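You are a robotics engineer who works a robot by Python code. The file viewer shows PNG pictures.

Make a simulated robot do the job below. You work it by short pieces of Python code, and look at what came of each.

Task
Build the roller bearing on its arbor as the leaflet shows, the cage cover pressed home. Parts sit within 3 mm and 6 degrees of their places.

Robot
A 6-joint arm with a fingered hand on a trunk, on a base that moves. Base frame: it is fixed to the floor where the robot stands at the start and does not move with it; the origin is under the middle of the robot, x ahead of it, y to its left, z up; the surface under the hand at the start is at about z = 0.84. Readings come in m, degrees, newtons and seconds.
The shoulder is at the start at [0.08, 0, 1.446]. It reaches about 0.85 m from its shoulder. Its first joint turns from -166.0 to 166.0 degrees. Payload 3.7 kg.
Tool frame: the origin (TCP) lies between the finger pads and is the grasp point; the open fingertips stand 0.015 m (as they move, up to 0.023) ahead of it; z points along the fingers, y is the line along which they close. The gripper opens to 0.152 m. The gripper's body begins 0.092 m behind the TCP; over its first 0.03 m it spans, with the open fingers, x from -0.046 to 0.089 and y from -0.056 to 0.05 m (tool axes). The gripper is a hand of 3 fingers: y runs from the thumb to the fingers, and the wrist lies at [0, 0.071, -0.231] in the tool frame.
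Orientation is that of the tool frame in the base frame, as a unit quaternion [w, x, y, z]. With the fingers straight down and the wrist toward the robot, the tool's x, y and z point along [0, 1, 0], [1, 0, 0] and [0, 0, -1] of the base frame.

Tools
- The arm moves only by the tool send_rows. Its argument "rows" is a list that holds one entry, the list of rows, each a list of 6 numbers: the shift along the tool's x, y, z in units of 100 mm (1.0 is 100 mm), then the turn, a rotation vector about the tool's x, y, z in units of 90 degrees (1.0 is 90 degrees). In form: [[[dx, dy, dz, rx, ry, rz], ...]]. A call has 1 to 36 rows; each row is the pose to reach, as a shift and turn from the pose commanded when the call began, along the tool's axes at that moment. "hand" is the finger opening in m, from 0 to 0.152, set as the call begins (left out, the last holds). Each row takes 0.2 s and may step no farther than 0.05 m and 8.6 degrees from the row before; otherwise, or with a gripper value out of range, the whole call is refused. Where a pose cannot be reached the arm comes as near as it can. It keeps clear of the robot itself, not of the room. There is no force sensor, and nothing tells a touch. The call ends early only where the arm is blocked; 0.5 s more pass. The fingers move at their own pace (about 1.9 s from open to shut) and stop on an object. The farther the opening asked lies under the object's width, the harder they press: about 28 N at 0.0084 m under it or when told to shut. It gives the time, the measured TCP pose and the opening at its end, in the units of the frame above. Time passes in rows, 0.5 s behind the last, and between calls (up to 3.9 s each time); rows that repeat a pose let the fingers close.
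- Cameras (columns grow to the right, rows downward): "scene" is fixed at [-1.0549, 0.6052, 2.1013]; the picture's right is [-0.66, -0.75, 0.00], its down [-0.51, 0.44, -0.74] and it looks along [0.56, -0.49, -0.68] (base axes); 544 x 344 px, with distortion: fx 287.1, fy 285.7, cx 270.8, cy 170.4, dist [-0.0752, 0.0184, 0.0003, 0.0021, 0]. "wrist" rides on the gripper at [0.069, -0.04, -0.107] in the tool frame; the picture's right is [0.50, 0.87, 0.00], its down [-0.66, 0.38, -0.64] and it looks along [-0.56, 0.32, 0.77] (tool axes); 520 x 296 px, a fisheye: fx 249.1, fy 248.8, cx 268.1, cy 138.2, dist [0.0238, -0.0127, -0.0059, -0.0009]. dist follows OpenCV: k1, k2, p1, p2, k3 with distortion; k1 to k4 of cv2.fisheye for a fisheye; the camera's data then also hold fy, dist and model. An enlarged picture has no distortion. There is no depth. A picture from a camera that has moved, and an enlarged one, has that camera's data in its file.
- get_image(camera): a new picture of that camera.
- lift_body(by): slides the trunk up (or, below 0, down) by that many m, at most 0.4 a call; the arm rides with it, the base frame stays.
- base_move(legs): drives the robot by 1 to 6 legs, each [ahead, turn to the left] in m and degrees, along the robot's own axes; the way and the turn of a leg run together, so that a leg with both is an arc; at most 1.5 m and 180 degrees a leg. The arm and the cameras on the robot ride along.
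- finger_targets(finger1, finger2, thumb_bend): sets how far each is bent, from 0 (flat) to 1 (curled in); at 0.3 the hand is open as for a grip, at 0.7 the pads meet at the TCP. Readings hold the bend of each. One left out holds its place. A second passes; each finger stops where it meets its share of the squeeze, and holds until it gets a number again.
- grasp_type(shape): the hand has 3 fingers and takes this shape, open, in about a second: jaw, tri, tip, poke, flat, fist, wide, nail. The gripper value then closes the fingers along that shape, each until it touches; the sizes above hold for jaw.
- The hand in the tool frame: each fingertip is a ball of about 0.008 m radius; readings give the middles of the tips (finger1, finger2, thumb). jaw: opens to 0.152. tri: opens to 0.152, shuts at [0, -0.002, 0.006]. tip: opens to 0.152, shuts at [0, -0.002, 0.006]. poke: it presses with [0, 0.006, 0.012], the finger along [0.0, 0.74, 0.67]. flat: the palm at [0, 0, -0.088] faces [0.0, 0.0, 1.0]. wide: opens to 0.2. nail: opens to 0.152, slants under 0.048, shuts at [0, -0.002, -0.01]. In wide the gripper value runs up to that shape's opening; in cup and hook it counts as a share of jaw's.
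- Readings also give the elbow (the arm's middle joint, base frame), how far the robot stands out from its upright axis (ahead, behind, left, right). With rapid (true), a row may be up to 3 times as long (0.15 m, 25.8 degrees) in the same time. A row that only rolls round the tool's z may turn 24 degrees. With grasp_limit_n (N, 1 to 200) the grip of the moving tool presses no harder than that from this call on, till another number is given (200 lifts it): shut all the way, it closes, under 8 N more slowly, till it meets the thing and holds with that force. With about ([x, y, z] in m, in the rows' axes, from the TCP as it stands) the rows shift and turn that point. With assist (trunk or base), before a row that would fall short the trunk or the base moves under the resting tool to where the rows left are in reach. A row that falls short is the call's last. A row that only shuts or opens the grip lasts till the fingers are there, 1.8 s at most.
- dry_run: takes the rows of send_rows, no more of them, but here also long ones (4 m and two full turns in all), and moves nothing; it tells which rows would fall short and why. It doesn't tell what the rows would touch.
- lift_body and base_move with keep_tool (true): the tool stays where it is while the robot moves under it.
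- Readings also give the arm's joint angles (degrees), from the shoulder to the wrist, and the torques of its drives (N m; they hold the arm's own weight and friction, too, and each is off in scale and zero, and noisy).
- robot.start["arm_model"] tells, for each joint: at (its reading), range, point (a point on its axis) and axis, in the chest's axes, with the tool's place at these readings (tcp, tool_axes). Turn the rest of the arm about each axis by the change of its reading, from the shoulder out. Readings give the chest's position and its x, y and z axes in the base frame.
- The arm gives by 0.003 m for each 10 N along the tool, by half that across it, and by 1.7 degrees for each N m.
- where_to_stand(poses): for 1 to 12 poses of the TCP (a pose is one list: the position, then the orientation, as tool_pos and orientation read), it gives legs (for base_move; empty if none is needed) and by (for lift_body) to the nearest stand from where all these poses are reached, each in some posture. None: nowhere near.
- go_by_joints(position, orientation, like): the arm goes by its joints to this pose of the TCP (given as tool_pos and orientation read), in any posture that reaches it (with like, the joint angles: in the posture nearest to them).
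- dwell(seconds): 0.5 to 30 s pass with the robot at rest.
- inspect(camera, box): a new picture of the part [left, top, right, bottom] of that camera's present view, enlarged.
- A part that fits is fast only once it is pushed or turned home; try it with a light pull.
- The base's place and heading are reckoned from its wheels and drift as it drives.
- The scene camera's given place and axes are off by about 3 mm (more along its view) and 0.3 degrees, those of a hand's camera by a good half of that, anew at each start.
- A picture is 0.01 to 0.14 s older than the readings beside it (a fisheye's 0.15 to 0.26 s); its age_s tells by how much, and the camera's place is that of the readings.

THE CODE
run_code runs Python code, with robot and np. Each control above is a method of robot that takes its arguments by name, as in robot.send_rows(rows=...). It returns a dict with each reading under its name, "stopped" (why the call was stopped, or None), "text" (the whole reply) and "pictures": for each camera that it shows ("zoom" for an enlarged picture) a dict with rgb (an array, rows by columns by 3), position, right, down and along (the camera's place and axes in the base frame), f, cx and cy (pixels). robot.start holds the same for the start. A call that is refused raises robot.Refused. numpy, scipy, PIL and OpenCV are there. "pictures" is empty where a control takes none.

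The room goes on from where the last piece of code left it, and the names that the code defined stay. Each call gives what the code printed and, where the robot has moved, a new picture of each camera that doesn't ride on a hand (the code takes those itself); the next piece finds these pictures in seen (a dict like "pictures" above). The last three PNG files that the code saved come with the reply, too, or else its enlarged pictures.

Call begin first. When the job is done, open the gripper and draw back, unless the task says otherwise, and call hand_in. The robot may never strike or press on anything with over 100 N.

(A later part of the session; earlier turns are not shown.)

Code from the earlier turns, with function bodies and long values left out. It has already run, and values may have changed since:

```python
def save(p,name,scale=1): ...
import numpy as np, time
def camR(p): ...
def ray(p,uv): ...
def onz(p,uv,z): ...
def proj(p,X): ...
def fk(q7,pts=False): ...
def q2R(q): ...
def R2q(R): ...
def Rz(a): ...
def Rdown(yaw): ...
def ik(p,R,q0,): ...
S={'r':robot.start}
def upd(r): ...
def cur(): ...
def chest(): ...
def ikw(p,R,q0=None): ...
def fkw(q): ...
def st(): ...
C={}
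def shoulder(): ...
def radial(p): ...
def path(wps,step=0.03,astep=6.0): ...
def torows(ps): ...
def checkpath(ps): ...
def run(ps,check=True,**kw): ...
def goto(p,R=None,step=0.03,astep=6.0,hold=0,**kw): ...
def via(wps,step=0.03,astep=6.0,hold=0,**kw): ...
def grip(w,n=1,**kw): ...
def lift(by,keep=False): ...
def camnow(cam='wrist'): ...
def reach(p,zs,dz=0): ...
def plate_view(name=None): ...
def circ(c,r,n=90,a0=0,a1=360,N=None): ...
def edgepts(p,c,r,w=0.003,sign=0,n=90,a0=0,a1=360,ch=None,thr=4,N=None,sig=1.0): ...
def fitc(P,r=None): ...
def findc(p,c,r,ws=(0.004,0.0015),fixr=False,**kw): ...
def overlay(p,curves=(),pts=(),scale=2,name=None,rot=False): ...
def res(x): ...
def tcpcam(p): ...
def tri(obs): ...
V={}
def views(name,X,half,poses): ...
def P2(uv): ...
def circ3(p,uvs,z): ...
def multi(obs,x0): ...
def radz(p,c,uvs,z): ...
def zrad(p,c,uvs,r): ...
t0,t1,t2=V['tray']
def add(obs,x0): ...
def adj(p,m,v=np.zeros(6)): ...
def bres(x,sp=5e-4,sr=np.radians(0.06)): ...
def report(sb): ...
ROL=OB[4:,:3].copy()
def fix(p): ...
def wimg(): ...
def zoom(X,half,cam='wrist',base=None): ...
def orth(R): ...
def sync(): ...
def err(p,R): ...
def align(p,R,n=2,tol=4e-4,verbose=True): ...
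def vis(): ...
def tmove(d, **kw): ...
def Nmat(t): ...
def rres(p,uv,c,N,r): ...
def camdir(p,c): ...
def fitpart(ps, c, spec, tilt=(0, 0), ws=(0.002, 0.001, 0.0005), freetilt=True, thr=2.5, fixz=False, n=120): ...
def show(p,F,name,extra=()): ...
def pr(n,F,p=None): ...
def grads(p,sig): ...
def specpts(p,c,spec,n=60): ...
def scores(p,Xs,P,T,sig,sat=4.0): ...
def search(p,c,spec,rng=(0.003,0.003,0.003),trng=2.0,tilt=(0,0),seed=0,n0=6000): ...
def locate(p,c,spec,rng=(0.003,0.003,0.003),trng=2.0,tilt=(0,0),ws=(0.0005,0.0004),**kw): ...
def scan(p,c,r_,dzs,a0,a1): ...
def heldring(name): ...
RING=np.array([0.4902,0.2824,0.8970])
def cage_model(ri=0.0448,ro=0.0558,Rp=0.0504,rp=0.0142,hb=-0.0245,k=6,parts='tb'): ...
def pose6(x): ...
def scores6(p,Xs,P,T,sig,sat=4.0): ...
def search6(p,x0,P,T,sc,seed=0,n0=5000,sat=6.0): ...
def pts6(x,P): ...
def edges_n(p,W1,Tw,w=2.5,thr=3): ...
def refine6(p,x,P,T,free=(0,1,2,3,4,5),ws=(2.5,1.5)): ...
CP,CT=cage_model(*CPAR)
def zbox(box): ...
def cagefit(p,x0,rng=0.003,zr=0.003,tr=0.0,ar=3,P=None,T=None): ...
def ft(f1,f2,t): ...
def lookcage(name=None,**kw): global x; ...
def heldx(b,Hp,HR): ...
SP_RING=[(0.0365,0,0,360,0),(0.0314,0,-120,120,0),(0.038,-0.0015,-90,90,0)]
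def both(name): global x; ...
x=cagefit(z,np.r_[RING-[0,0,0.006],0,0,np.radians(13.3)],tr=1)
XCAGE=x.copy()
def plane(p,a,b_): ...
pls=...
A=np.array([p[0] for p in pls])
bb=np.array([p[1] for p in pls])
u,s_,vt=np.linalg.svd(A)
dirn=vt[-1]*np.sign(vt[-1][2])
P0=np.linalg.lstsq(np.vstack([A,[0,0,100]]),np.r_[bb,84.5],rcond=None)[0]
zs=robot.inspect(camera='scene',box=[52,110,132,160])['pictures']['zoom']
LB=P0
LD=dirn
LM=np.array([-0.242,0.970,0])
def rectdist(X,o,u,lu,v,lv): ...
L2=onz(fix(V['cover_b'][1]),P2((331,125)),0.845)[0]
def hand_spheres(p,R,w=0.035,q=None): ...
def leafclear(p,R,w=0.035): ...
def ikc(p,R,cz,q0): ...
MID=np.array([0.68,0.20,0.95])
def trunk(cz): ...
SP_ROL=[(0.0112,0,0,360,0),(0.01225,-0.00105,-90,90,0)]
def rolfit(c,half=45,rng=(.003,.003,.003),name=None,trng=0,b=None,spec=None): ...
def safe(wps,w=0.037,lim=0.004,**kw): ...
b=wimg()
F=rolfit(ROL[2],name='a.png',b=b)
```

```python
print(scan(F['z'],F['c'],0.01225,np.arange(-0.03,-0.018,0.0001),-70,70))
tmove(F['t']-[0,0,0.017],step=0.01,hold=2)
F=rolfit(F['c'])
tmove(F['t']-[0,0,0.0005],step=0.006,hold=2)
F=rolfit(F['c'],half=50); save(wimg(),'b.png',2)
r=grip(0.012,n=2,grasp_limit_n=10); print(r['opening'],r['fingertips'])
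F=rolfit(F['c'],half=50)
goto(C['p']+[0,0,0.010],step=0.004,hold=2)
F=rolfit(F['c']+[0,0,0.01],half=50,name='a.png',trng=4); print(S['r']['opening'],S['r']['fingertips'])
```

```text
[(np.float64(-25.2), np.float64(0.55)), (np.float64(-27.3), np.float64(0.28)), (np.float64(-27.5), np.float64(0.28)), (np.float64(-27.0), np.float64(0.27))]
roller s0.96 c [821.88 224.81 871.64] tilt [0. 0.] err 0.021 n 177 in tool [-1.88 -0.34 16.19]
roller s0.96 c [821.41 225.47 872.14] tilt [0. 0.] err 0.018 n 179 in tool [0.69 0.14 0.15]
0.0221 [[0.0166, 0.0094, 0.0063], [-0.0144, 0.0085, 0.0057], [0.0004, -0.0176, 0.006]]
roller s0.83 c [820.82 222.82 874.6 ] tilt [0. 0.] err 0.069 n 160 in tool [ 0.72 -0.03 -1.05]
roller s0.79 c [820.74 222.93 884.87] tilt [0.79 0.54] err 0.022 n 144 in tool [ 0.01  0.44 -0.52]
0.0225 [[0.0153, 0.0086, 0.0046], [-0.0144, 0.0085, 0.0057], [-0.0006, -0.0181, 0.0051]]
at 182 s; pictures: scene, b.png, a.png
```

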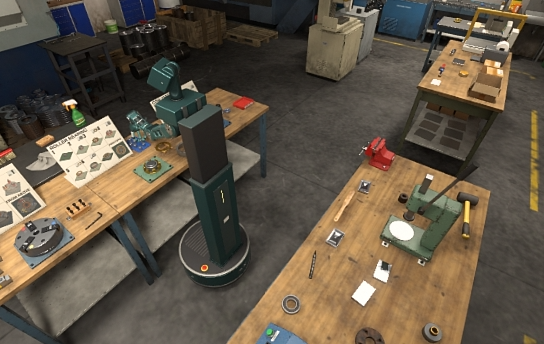

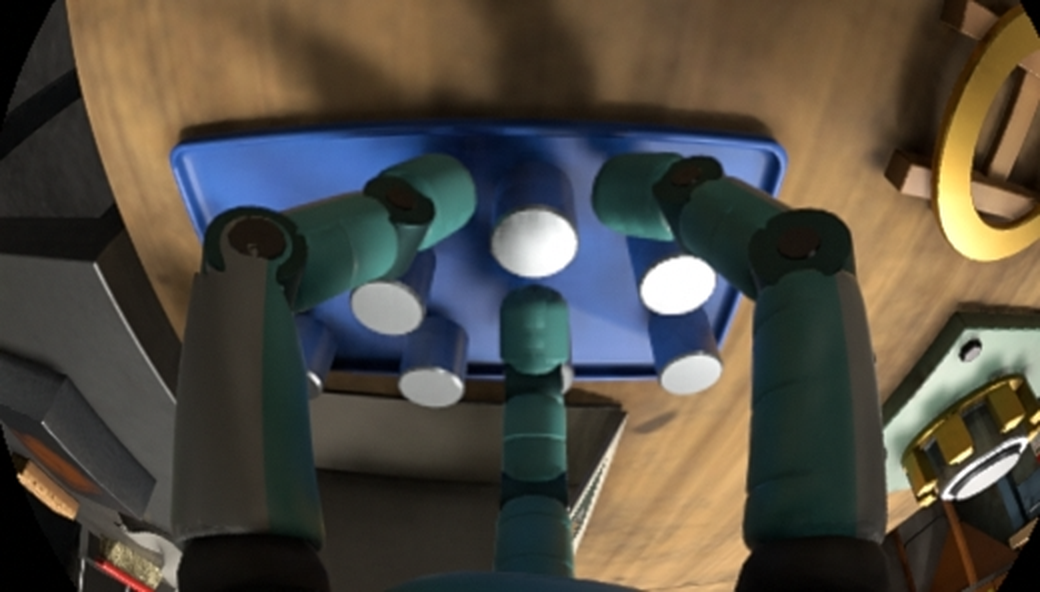

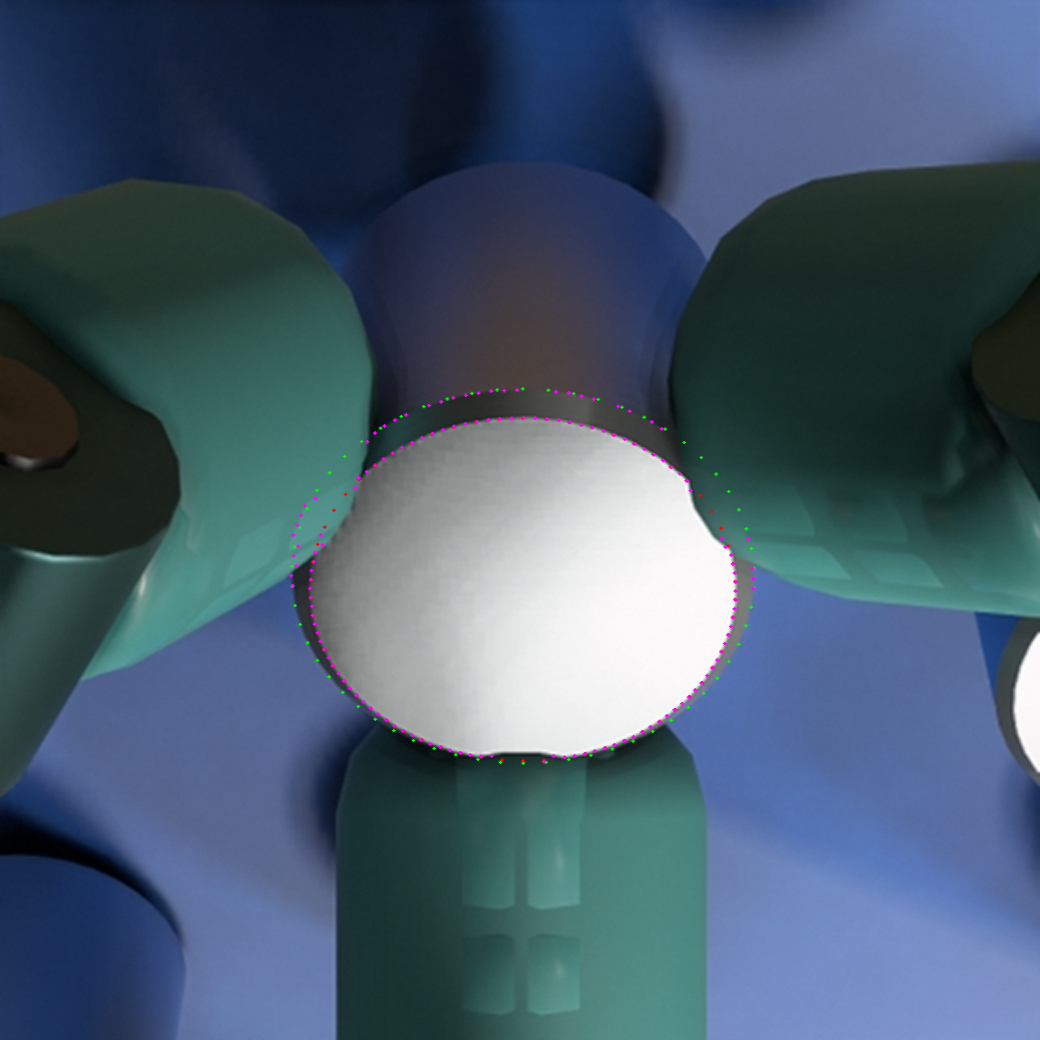

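```python
HR_=F['t'].copy()
def pocket(xc,th,r_=0.0506):
    k=np.round((np.radians(th)-xc[5])/(np.pi/4)); a=xc[5]+k*np.pi/4
    return xc[:3]+r_*np.array([np.cos(a),np.sin(a),0])
SP_ROLH=[(0.0112,0,0,360,0),(0.01225,-0.00105,-40,40,0),(0.01225,-0.0252,-45,45,0)]
XC0=np.r_[RING[:2],0.8905,0,0,np.radians(13.4)]
def lookpocket(th,name=None,held=True):
    global XCAGE
    b=wimg(); out={}
    if held:
        g=b['tp']+b['tR']@HR_; z=zoom(g-[0,0,0.006],50,base=b)
        F=locate(z,g,SP_ROLH,rng=(.002,.002,.003),trng=4,ws=(0.0004,0.0003)); pr('roller s%.2f'%F['score'],F,z)
        out['F']=F; out['bot']=F['c']-F['N'][:,2]*0.0262
    z=zoom(RING-[0,0,0.008],135,base=b)
    xc=cagefit(z,np.r_[XC0[:5],XCAGE[5]],rng=0.003,zr=0.002,ar=2); XCAGE=xc
    G=locate(z,xc[:3]+[0,0,0.0066],SP_RING,rng=(.0015,.0015,.0015),trng=0); print('ring - cage',((G['c']-xc[:3])*1e3).round(2),'s %.2f'%G['score'])
    pk=pocket(xc,th); u=(pk-G['c'])*[1,1,0]; rr=np.linalg.norm(u); pk=pk+u/rr*max(0,0.0506-rr)
    out['pk']=pk; out['xc']=xc; out['z']=z
    cur_=[pts6(xc,CP),G['curves'][0],circ(pk,0.01225,40)]
    if held:
        out['d']=out['bot']-pk; print('roller bottom - pocket mouth',(out['d']*1e3).round(2)); cur_+=F['curves'][:1]
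    if name: overlay(z,cur_,name=name)
    return out
safe([(C['p']+[0,0,0.05],None),(MID,Rdown(168))],step=0.02); trunk(1.475)
th=238.4; Rp_=Rdown(178)
goto(pocket(XC0,th)+[0,0,0.06],Rp_,step=0.025)
goto(pocket(XC0,th)+[0,0,0.038],Rp_,step=0.008,hold=3); st()
o=lookpocket(th,'a.png'); save(wimg(),'b.png',2)
```

```text
t 192.3 p [0.4617 0.239  0.929 ] yaw 177.9 z-axis [ 0.0057 -0.0001 -1.    ] open 0.0222 q [-10.1, -14.9, 0.0, 117.9, -18.6, -67.1, -151.3] stopped None
roller s0.77 c [461.71 238.15 929.78] tilt [-0.34 -0.01] err 0.031 n 141 in tool [-0.05  0.24 -0.72]
cage [488.73 282.08 889.98] tilt [0. 0.] ang 13.29 score 0.63 err 0.25 ok 0.52 in tool [-45.05 -25.    39.02]
ring - cage [0.73 0.25 6.43] s 0.72
roller bottom - pocket mouth [-0.42 -1.03 13.59]
at 192 s; pictures: scene, a.png, b.png
```

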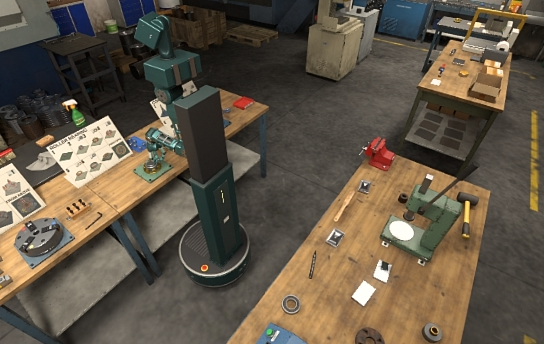

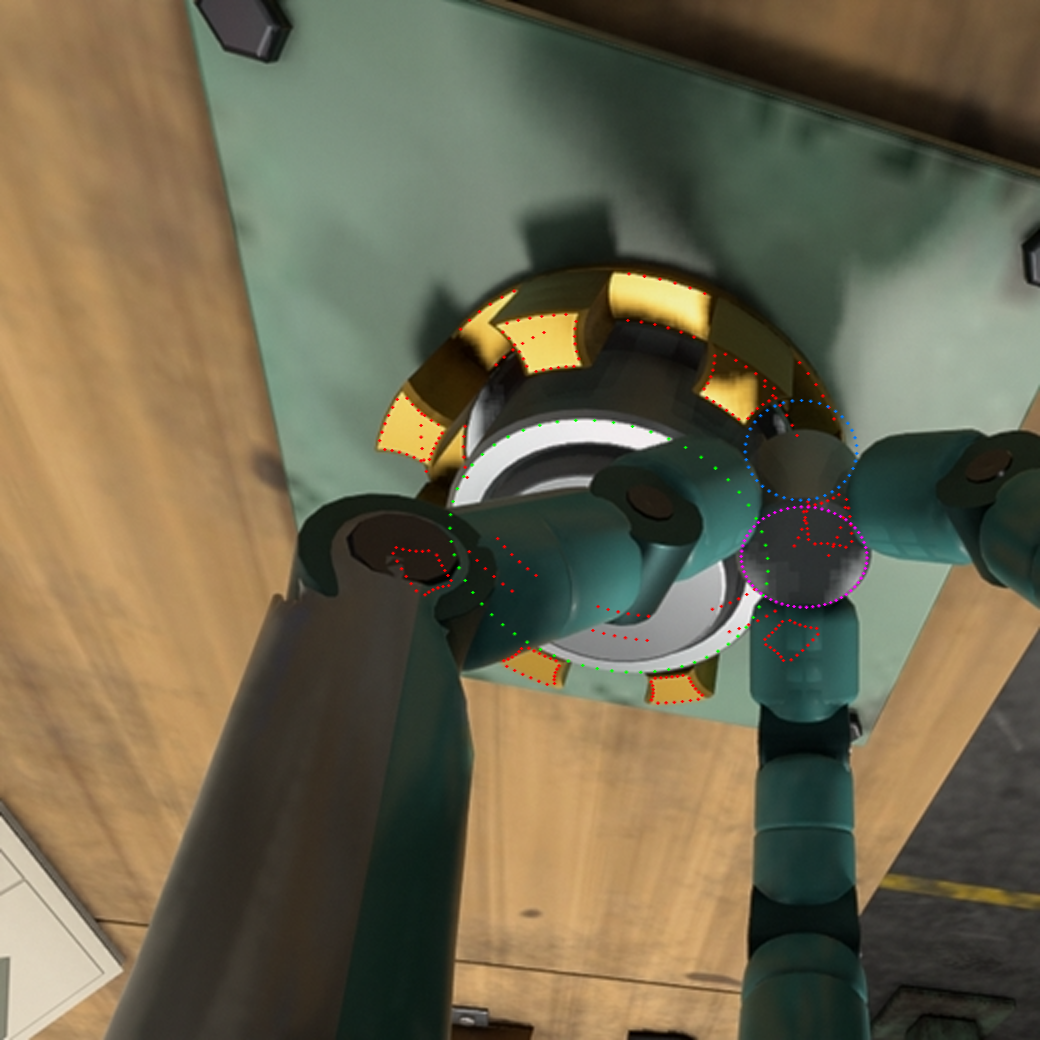

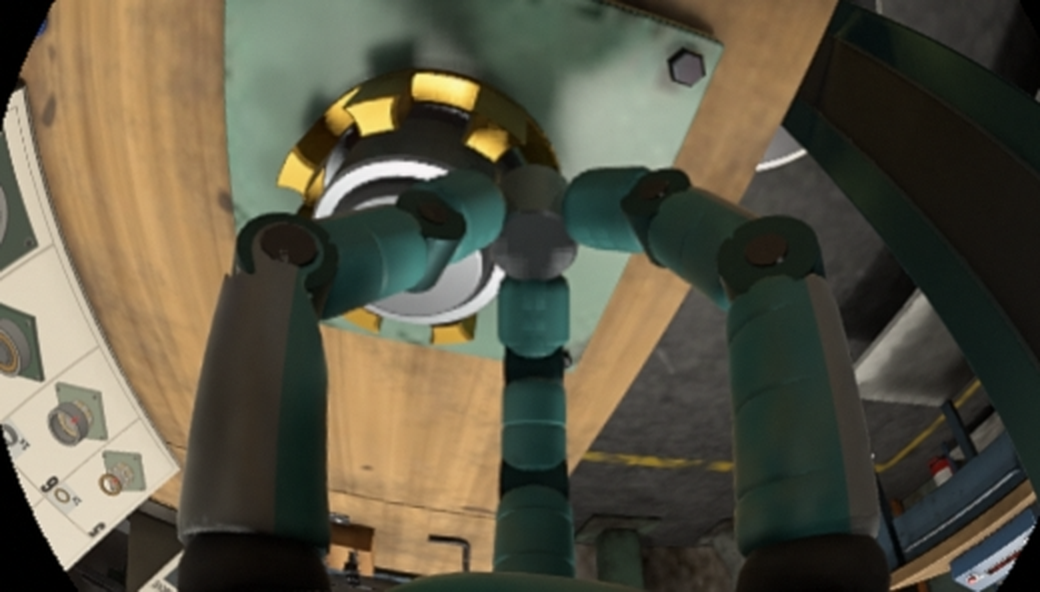

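```python
d=o['d']; goto(C['p']-[d[0],d[1],d[2]-0.003],step=0.004,hold=2)
o=lookpocket(th); d=o['d']
if np.hypot(*d[:2])>0.0005:
    goto(C['p']-[d[0],d[1],d[2]-0.0015],step=0.004,hold=2); o=lookpocket(th); d=o['d']
goto(C['p']-[d[0]*.7,d[1]*.7,d[2]+0.004],step=0.002,hold=2); o=lookpocket(th,'a.png'); d=o['d']
goto(C['p']-[d[0]*.5,d[1]*.5,d[2]+0.0075],step=0.002,hold=2); o=lookpocket(th,'b.png'); print(S['r']['fingertips'])
zs=zoom(RING+[0,0,0.02],42,cam='scene'); save(zs,'c.png',2)
```

```text
roller s0.77 c [464.07 239.47 917.33] tilt [-0.36 -0.63] err 0.027 n 138 in tool [-0.05  0.33 -0.77]
cage [490.27 283.01 888.7 ] tilt [0. 0.] ang 13.31 score 0.61 err 0.23 ok 0.51 in tool [-44.63 -23.98  27.93]
ring - cage [ 0.78 -0.04  6.79] s 0.67
roller bottom - pocket mouth [ 0.67 -0.65  2.43]
roller s0.78 c [463.29 240.19 918.84] tilt [-0.99 -0.89] err 0.029 n 144 in tool [-0.09  0.34 -0.63]
cage [489.95 282.98 890.51] tilt [0. 0.] ang 13.27 score 0.60 err 0.24 ok 0.50 in tool [-43.91 -24.53  27.73]
ring - cage [ 0.9  -0.01  6.98] s 0.65
roller bottom - pocket mouth [ 0.37 -0.2   2.14]
roller s0.77 c [462.78 239.98 912.31] tilt [-1.32 -0.29] err 0.030 n 135 in tool [-0.02  0.43 -1.12]
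cage [489.42 282.36 889.66] tilt [0. 0.] ang 13.40 score 0.58 err 0.24 ok 0.48 in tool [-43.38 -24.57  21.53]
ring - cage [0.71 0.08 6.46] s 0.69
roller bottom - pocket mouth [ 0.01  0.12 -3.55]
roller s0.75 c [462.94 239.42 907.88] tilt [-1.21 -0.11] err 0.028 n 135 in tool [-0.01  0.44 -0.95]
cage [489.81 281.71 889.76] tilt [0. 0.] ang 13.52 score 0.55 err 0.27 ok 0.48 in tool [-43.34 -24.72  17.19]
ring - cage [0.93 0.   7.14] s 0.65
roller bottom - pocket mouth [-0.4   0.3  -8.07]
[[0.0154, 0.0092, 0.004], [-0.0148, 0.009, 0.0064], [-0.0006, -0.0181, 0.0051]]
at 198 s; pictures: scene, a.png, b.png, c.png
```

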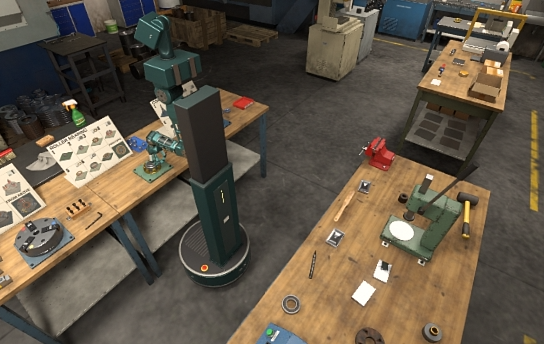

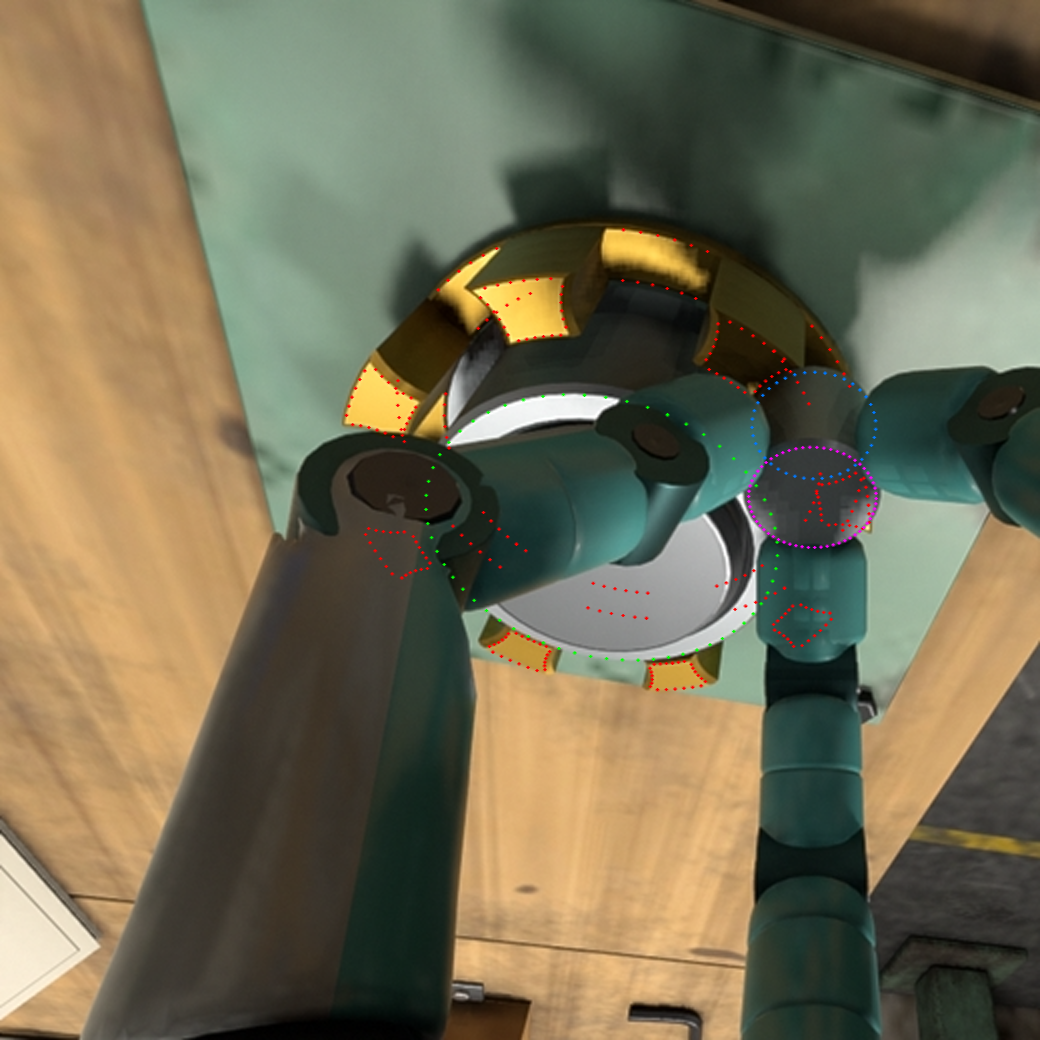

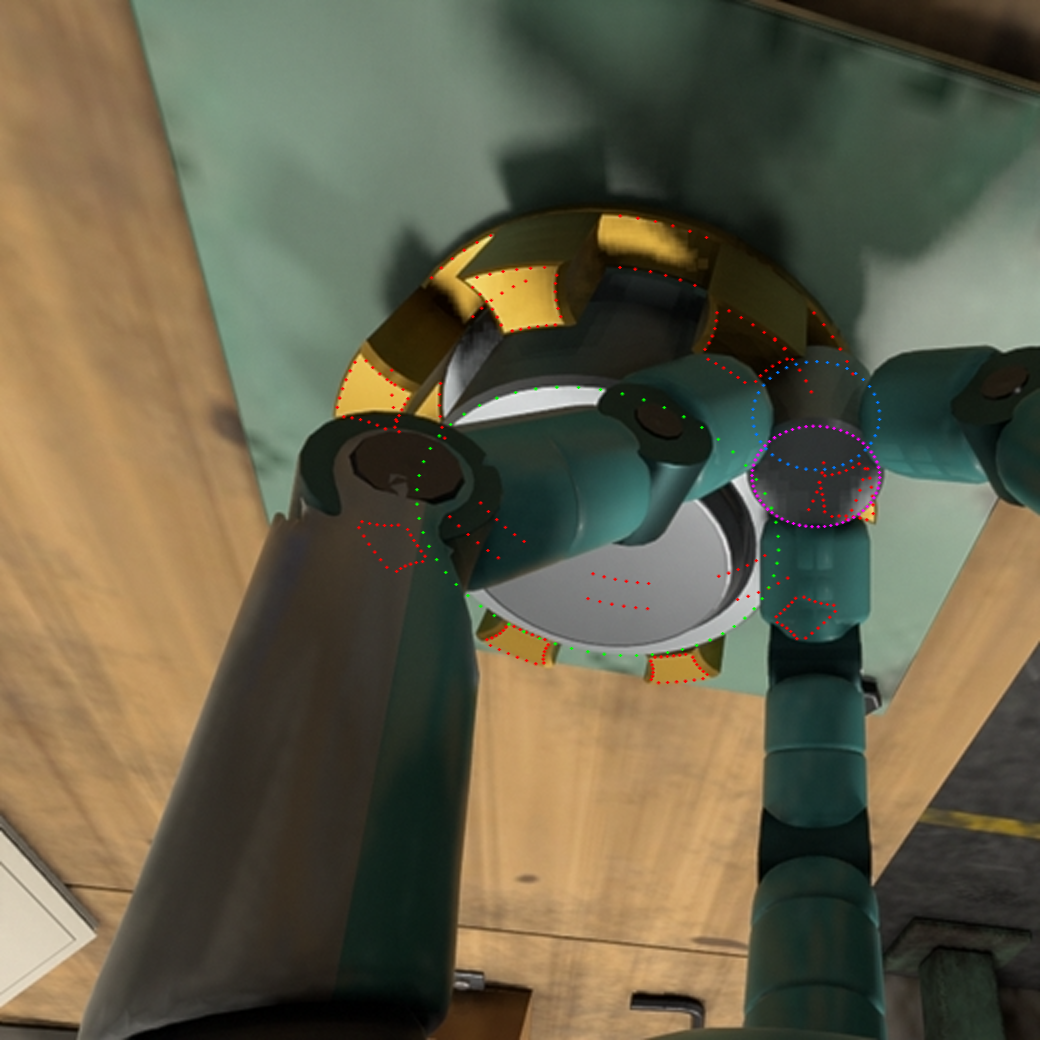

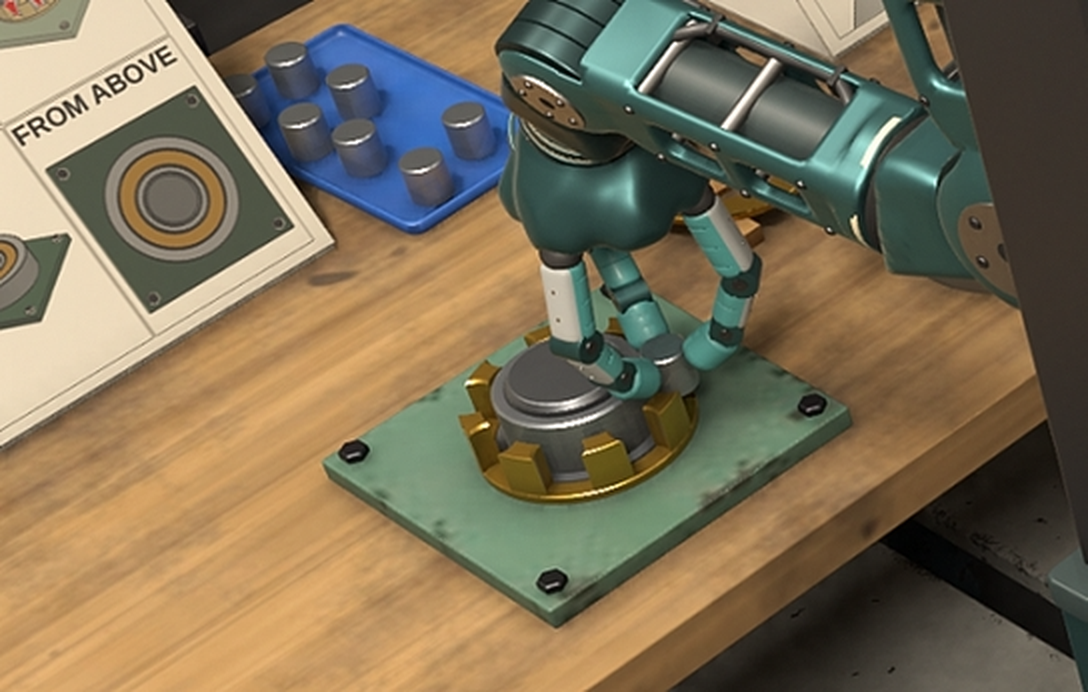

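```python
r=grip(0.029,n=2); print(r['opening'],r['fingertips'])
goto(C['p']+[0,0,0.03],step=0.008,hold=2,hand=0.037)
o=lookpocket(th,'a.png',held=False)
F=rolfit(o['pk'],half=45,name='b.png',rng=(.002,.002,.004)); print('roller top - pocket mouth',((F['c']-o['pk'])*1e3).round(2))
```

```text
0.0293 [[0.0193, 0.0111, 0.0054], [-0.0191, 0.0119, 0.0058], [-0.0001, -0.0228, 0.006]]
cage [489.58 281.92 890.28] tilt [0. 0.] ang 13.63 score 0.75 err 0.23 ok 0.67 in tool [-42.93 -23.79  48.35]
ring - cage [ 0.48 -0.07  6.82] s 0.84
roller s0.92 c [462.49 239.6  887.73] tilt [0. 0.] err 0.030 n 177 in tool [ 0.35  1.73 50.8 ]
roller top - pocket mouth [-0.75  0.89 -2.56]
at 201 s; pictures: scene, a.png, b.png
```

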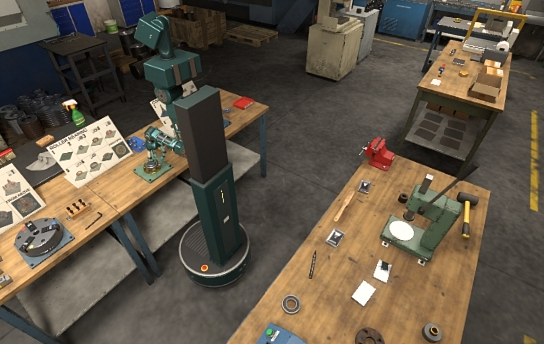

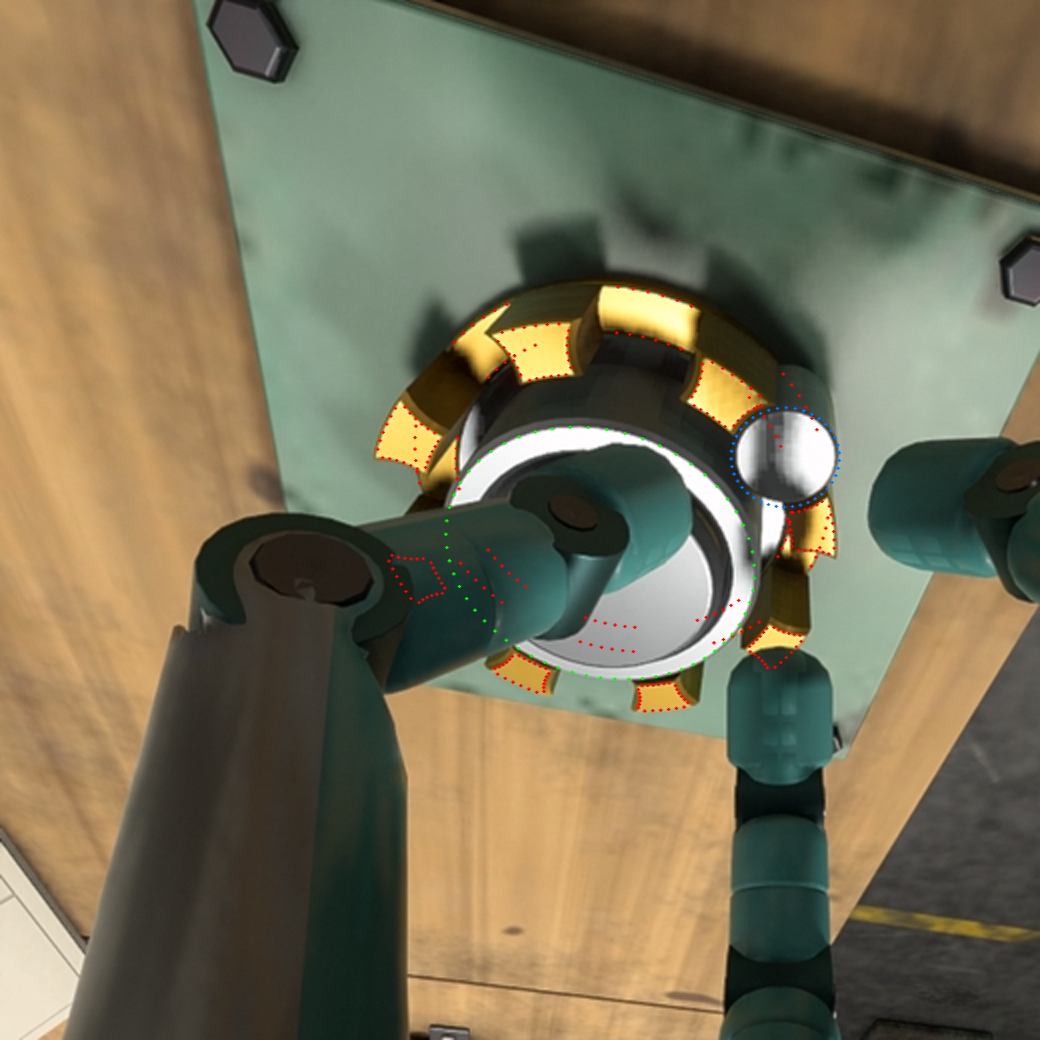

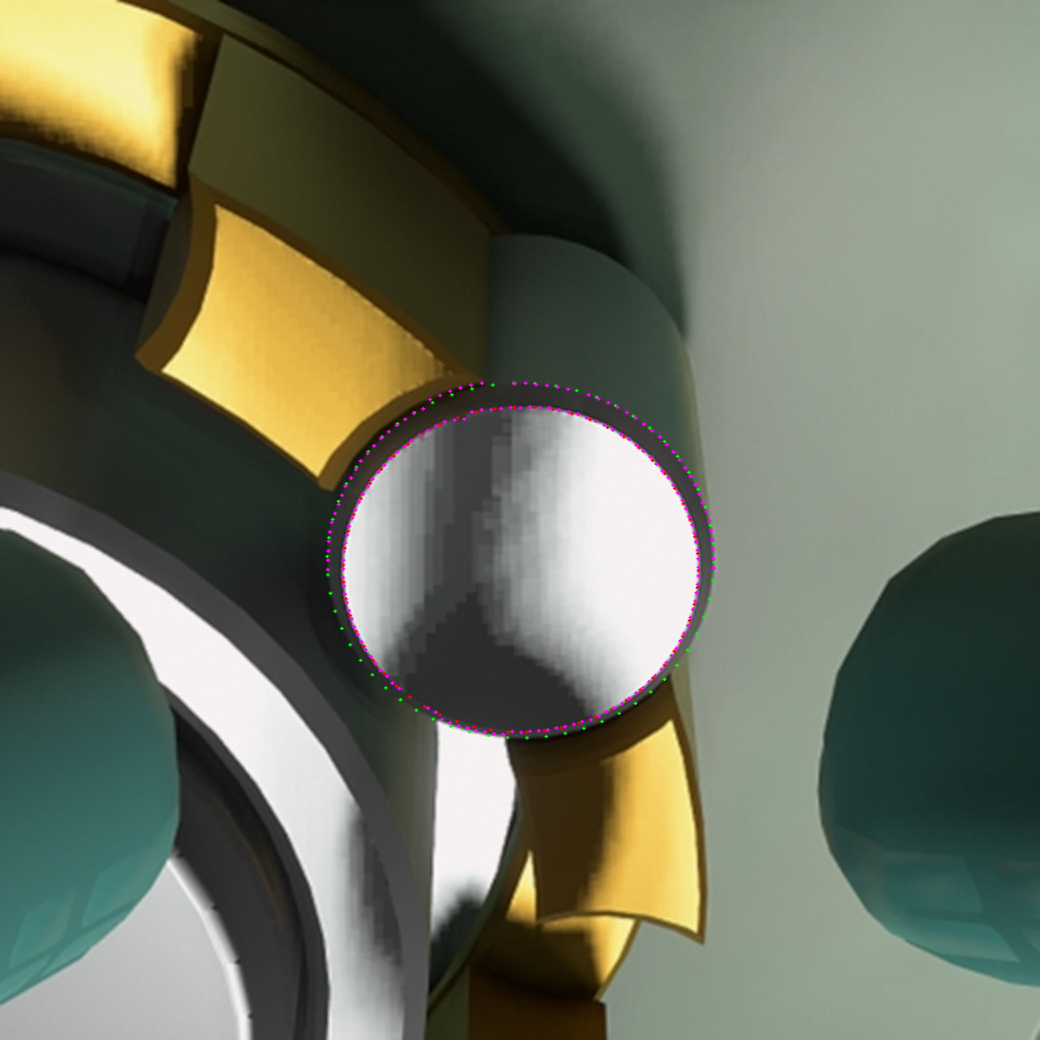

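```python
SP_ROL=[(0.01108,0,0,360,0),(0.01212,-0.00104,-90,90,0)]
SP_ROLH=[(0.01108,0,0,360,0),(0.01212,-0.00104,-40,40,0),(0.01212,-0.0249,-45,45,0)]
def pick(i,psi,cz=1.28,R=None,pre=None):
    global HR_
    R=Rdown(psi) if R is None else R
    goto(np.r_[C['p'][:2],max(C['p'][2],0.945)],step=0.02,hand=0.037)
    goto(MID,Rdown(np.clip(psi,150,168) if psi<185 else np.clip(psi,205,225))); trunk(cz)
    safe((pre or [])+[(ROL[i]+[0,0,0.06],R),(ROL[i]+[0,0,0.028],R)],step=0.02,hold=3)
    F=rolfit(ROL[i],rng=(.004,.004,.003)); assert F['score']>0.7
    goto(C['p']+(F['c']-F['z']['tp'])+[0,0,0.014],step=0.007,hold=2)
    F=rolfit(F['c']); assert F['score']>0.7
    goto(C['p']+(F['c']-F['z']['tp'])+[0,0,-0.0003],step=0.005,hold=2)
    F=rolfit(F['c'],half=50); assert np.abs(F['t'][:2]).max()<0.004
    r=grip(0.012,n=2,grasp_limit_n=10); print(r['opening'],r['fingertips']); assert 0.019<r['opening']<0.027
    goto(C['p']+[0,0,0.010],step=0.004,hold=2)
    F=rolfit(F['c']+[0,0,0.01],half=50,name='c.png',trng=4,spec=SP_ROLH); HR_=F['t'].copy(); assert F['score']>0.55
    return F
def toover(th,psi,back=None):
    Rm=Rdown(np.clip(psi,150,168) if psi<185 else np.clip(psi,205,225))
    safe([(C['p']+[0,0,0.04],None)]+(back or [])+[(MID,Rm)],w=0.024,step=0.02); trunk(1.475)
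    pk=pocket(XC0,th); Rp_=Rdown(psi)
    goto(pk+[0,0,0.06],Rp_,step=0.025)
    goto(pk+[0,0,0.039],Rp_,step=0.008,hold=3)
def insert(th,depth=0.0075):
    o=lookpocket(th); d=o['d']; assert np.hypot(*d[:2])<0.005
    goto(C['p']-[d[0],d[1],d[2]-0.008],step=0.004,hold=2); o=lookpocket(th); d=o['d']
    if np.hypot(*d[:2])>0.0007:
        goto(C['p']-[d[0]*.8,d[1]*.8,0.001],step=0.004,hold=2); o=lookpocket(th); d=o['d']
    goto(C['p']-[d[0]*.7,d[1]*.7,d[2]-0.002],step=0.003,hold=2); o=lookpocket(th); d=o['d']
    if np.hypot(*d[:2])>0.0006:
        goto(C['p']-[d[0]*.8,d[1]*.8,0.0005],step=0.004,hold=2); o=lookpocket(th); d=o['d']
    assert np.hypot(*d[:2])<0.0012
    goto(C['p']-[d[0]*.6,d[1]*.6,d[2]+0.004],step=0.002,hold=2); o=lookpocket(th); d=o['d']
    goto(C['p']-[d[0]*.4,d[1]*.4,d[2]+depth],step=0.002,hold=2); o=lookpocket(th,'a.png'); d=o['d']
    print('in: %.1f mm'%(-d[2]*1e3)); return o
def release(th):
    r=grip(0.029,n=2)
    goto(C['p']+[0,0,0.03],step=0.008,hold=2,hand=0.037)
    o=lookpocket(th,'b.png',held=False)
    F=rolfit(o['pk'],half=45,rng=(.002,.002,.004)); print('SEATED roller top - pocket mouth',((F['c']-o['pk'])*1e3).round(2))
F=pick(1,138); toover(13.4,188); o=insert(13.4)
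```

```text
roller s0.99 c [777.41 223.75 873.39] tilt [ 0. -0.] err 0.019 n 183 in tool [-1.02  0.3  27.25]
roller s0.98 c [777.24 225.64 873.51] tilt [0. 0.] err 0.019 n 183 in tool [ 0.97 -0.5  15.59]
roller s0.94 c [778.28 225.16 872.96] tilt [0. 0.] err 0.018 n 178 in tool [-0.36 -0.79 -1.1 ]
0.0234 [[0.0158, 0.0094, 0.0059], [-0.0165, 0.0099, 0.0043], [0.0, -0.018, 0.0066]]
roller s0.85 c [775.48 225.96 884.97] tilt [0.53 0.57] err 0.024 n 164 in tool [ 0.16  0.42 -2.07]
Traceback (most recent call last):
  File "code64", line 21, in toover
    safe([(C['p']+[0,0,0.04],None)]+(back or [])+[(MID,Rm)],w=0.024,step=0.02); trunk(1.475)
    ~~~~^^^^^^^^^^^^^^^^^^^^^^^^^^^^^^^^^^^^^^^^^^^^^^^^^^^^^^^^^^^^^^^^^^^^^^
  File "code59", line 18, in safe
    return via(wps,**kw)
  File "code10", line 48, in via
    return run(ps,**kw)
  File "code10", line 34, in run
    if not ok: raise RuntimeError('unreachable %s'%(info,))
               ^^^^^^^^^^^^^^^^^^^^^^^^^^^^^^^^^^^^^^^^^^^^
RuntimeError: unreachable (10, array([0.7045, 0.2064, 0.943 ]), array([   9.,   34.,    0.,   99.,   -2.,  -93., -172.]), np.float64(0.1889560638969324))
at 215 s; pictures: scene, c.png
```

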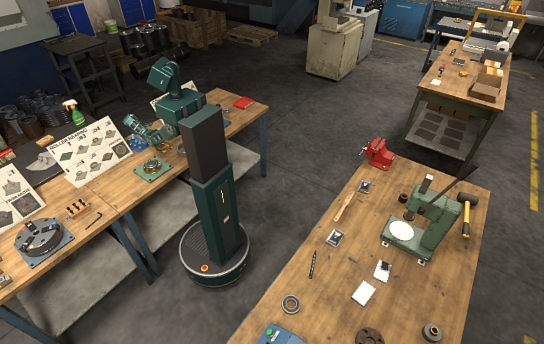

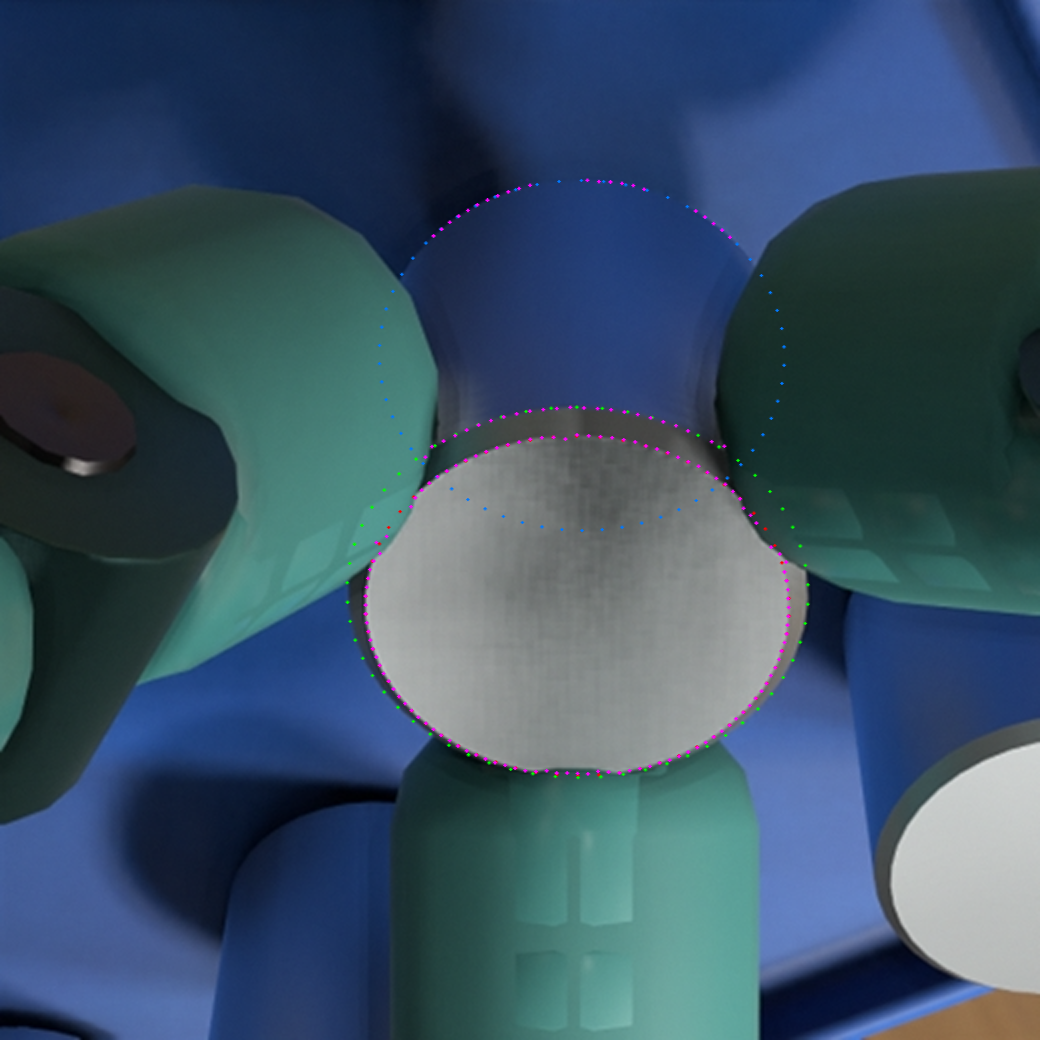

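```python
def Rmid(psi): return Rdown(np.clip(psi,150,168) if S['r']['joint angles'][6]<0 else np.clip(psi,205,225))
def toover(th,psi,back=None):
    safe([(C['p']+[0,0,0.04],None)]+(back or [])+[(MID,Rmid(psi))],w=0.024,step=0.02); trunk(1.475)
    pk=pocket(XC0,th); Rp_=Rdown(psi)
    goto(pk+[0,0,0.06],Rp_,step=0.025)
    goto(pk+[0,0,0.039],Rp_,step=0.008,hold=3)
def dep(extra=0): return 0.0259+HR_[2]-0.0172-extra
toover(13.4,188); o=insert(13.4,dep(0.0005))
```

```text
roller s0.78 c [540.29 291.05 932.07] tilt [-0.47 -0.18] err 0.032 n 138 in tool [ 0.28  0.55 -2.31]
cage [489.22 281.57 890.94] tilt [0. 0.] ang 13.69 score 0.62 err 0.27 ok 0.53 in tool [ 3.03 52.59 38.61]
ring - cage [0.69 0.15 6.91] s 0.68
roller bottom - pocket mouth [ 1.31 -2.87 14.94]
roller s0.78 c [539.75 295.   923.97] tilt [-0.44 -0.19] err 0.033 n 145 in tool [ 0.26  0.56 -2.28]
cage [489.51 282.48 889.92] tilt [0. 0.] ang 13.64 score 0.58 err 0.30 ok 0.49 in tool [ 6.14 52.13 31.56]
ring - cage [0.43 0.13 6.95] s 0.67
roller bottom - pocket mouth [0.72 0.28 7.85]
roller s0.77 c [538.75 295.91 923.81] tilt [-0.08  0.12] err 0.032 n 145 in tool [ 0.33  0.51 -2.35]
cage [489.13 282.82 890.28] tilt [0. 0.] ang 13.67 score 0.58 err 0.30 ok 0.49 in tool [ 6.85 51.49 31.05]
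ring - cage [0.66 0.11 6.79] s 0.71
roller bottom - pocket mouth [-0.26  0.93  7.34]
roller s0.77 c [538.46 295.88 920.89] tilt [-0.05 -0.12] err 0.031 n 141 in tool [ 0.32  0.52 -2.33]
cage [489.16 283.26 892.36] tilt [0. 0.] ang 13.66 score 0.59 err 0.25 ok 0.49 in tool [ 6.5  51.18 25.91]
ring - cage [0.62 0.25 6.37] s 0.68
roller bottom - pocket mouth [-0.46  0.49  2.33]
roller s0.77 c [538.58 296.   920.72] tilt [ 0.   -0.02] err 0.027 n 140 in tool [ 0.32  0.51 -2.37]
cage [488.92 283.08 892.4 ] tilt [0. 0.] ang 13.69 score 0.58 err 0.25 ok 0.53 in tool [ 6.75 51.58 25.67]
ring - cage [0.92 0.1  6.97] s 0.68
roller bottom - pocket mouth [-0.39  0.72  2.12]
roller s0.75 c [538.9  295.19 913.5 ] tilt [-0.36  0.25] err 0.035 n 136 in tool [ 0.35  0.48 -2.43]
cage [489.26 282.6  890.27] tilt [0. 0.] ang 13.69 score 0.58 err 0.26 ok 0.50 in tool [ 6.4  51.46 20.54]
ring - cage [0.55 0.28 6.47] s 0.69
roller bottom - pocket mouth [-0.22  0.31 -2.96]
roller s0.72 c [539.43 295.15 908.86] tilt [-0.27  0.23] err 0.032 n 129 in tool [ 0.33  0.49 -2.34]
cage [489.51 282.92 889.84] tilt [0. 0.] ang 13.70 score 0.57 err 0.20 ok 0.48 in tool [ 5.98 51.68 16.37]
ring - cage [0.48 0.23 6.14] s 0.65
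roller bottom - pocket mouth [ 0.15  0.   -7.18]
in: 7.2 mm
at 232 s; pictures: scene, a.png
```

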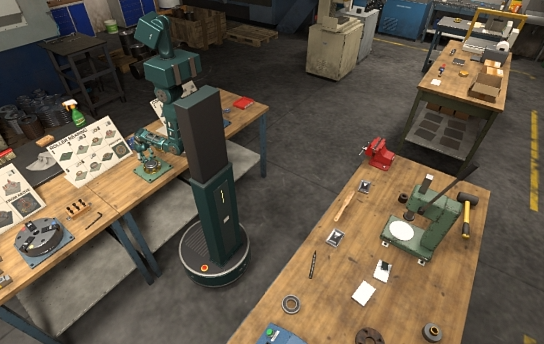

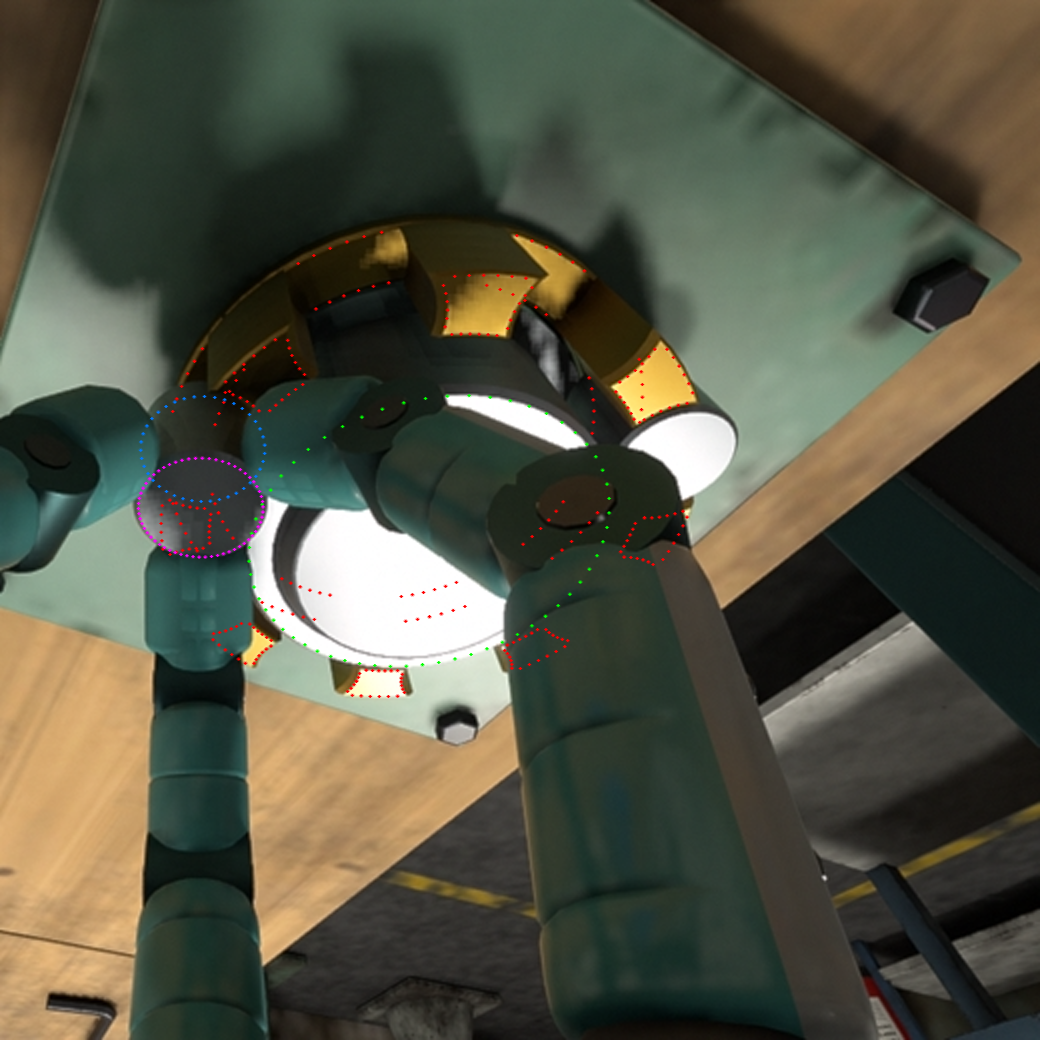

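```python
release(13.4)
def pick(i,psi,cz=1.28,R=None,pre=None,start=True):
    global HR_
    R=Rdown(psi) if R is None else R
    if start:
        goto(np.r_[C['p'][:2],max(C['p'][2],0.945)],step=0.02,hand=0.037)
        goto(MID,Rmid(psi)); trunk(cz)
    safe((pre or [])+[(ROL[i]+[0,0,0.06],R),(ROL[i]+[0,0,0.028],R)],step=0.02,hold=3)
    F=rolfit(ROL[i],rng=(.004,.004,.003)); assert F['score']>0.7
    goto(C['p']+(F['c']-F['z']['tp'])+[0,0,0.014],step=0.007,hold=2)
    F=rolfit(F['c']); assert F['score']>0.7
    goto(C['p']+(F['c']-F['z']['tp'])+[0,0,0.0005],step=0.005,hold=2)
    F=rolfit(F['c'],half=50); assert np.abs(F['t'][:2]).max()<0.004
    r=grip(0.012,n=2,grasp_limit_n=10); print(r['opening'],r['fingertips']); assert 0.019<r['opening']<0.027
    goto(C['p']+[0,0,0.010],step=0.004,hold=2)
    F=rolfit(F['c']+[0,0,0.01],half=50,name='c.png',trng=4,spec=SP_ROLH); HR_=F['t'].copy(); assert F['score']>0.55
    return F
F=pick(0,160)
```

```text
cage [488.15 282.4  890.42] tilt [0. 0.] ang 13.69 score 0.76 err 0.32 ok 0.62 in tool [ 5.84 51.37 46.4 ]
ring - cage [1.12 0.22 7.26] s 0.87
roller s0.93 c [537.42 294.87 889.29] tilt [-0.  0.] err 0.025 n 170 in tool [-0.02  0.9  47.83]
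SEATED roller top - pocket mouth [-1.    0.23 -1.12]
roller s0.96 c [752.24 260.86 873.24] tilt [0. 0.] err 0.020 n 182 in tool [ 3.03 -0.9  25.14]
roller s0.97 c [752.54 260.52 874.19] tilt [0. 0.] err 0.024 n 183 in tool [-1.06 -0.47 14.74]
roller s0.89 c [751.55 260.77 874.27] tilt [0. 0.] err 0.026 n 165 in tool [ 0.96 -0.26 -0.18]
0.023 [[0.0163, 0.0093, 0.0044], [-0.0164, 0.0097, 0.0046], [0.0004, -0.0173, 0.0057]]
roller s0.84 c [751.16 261.66 884.96] tilt [-0.25  0.11] err 0.025 n 152 in tool [ 0.55  0.17 -1.62]
at 247 s; pictures: scene, b.png, c.png
```

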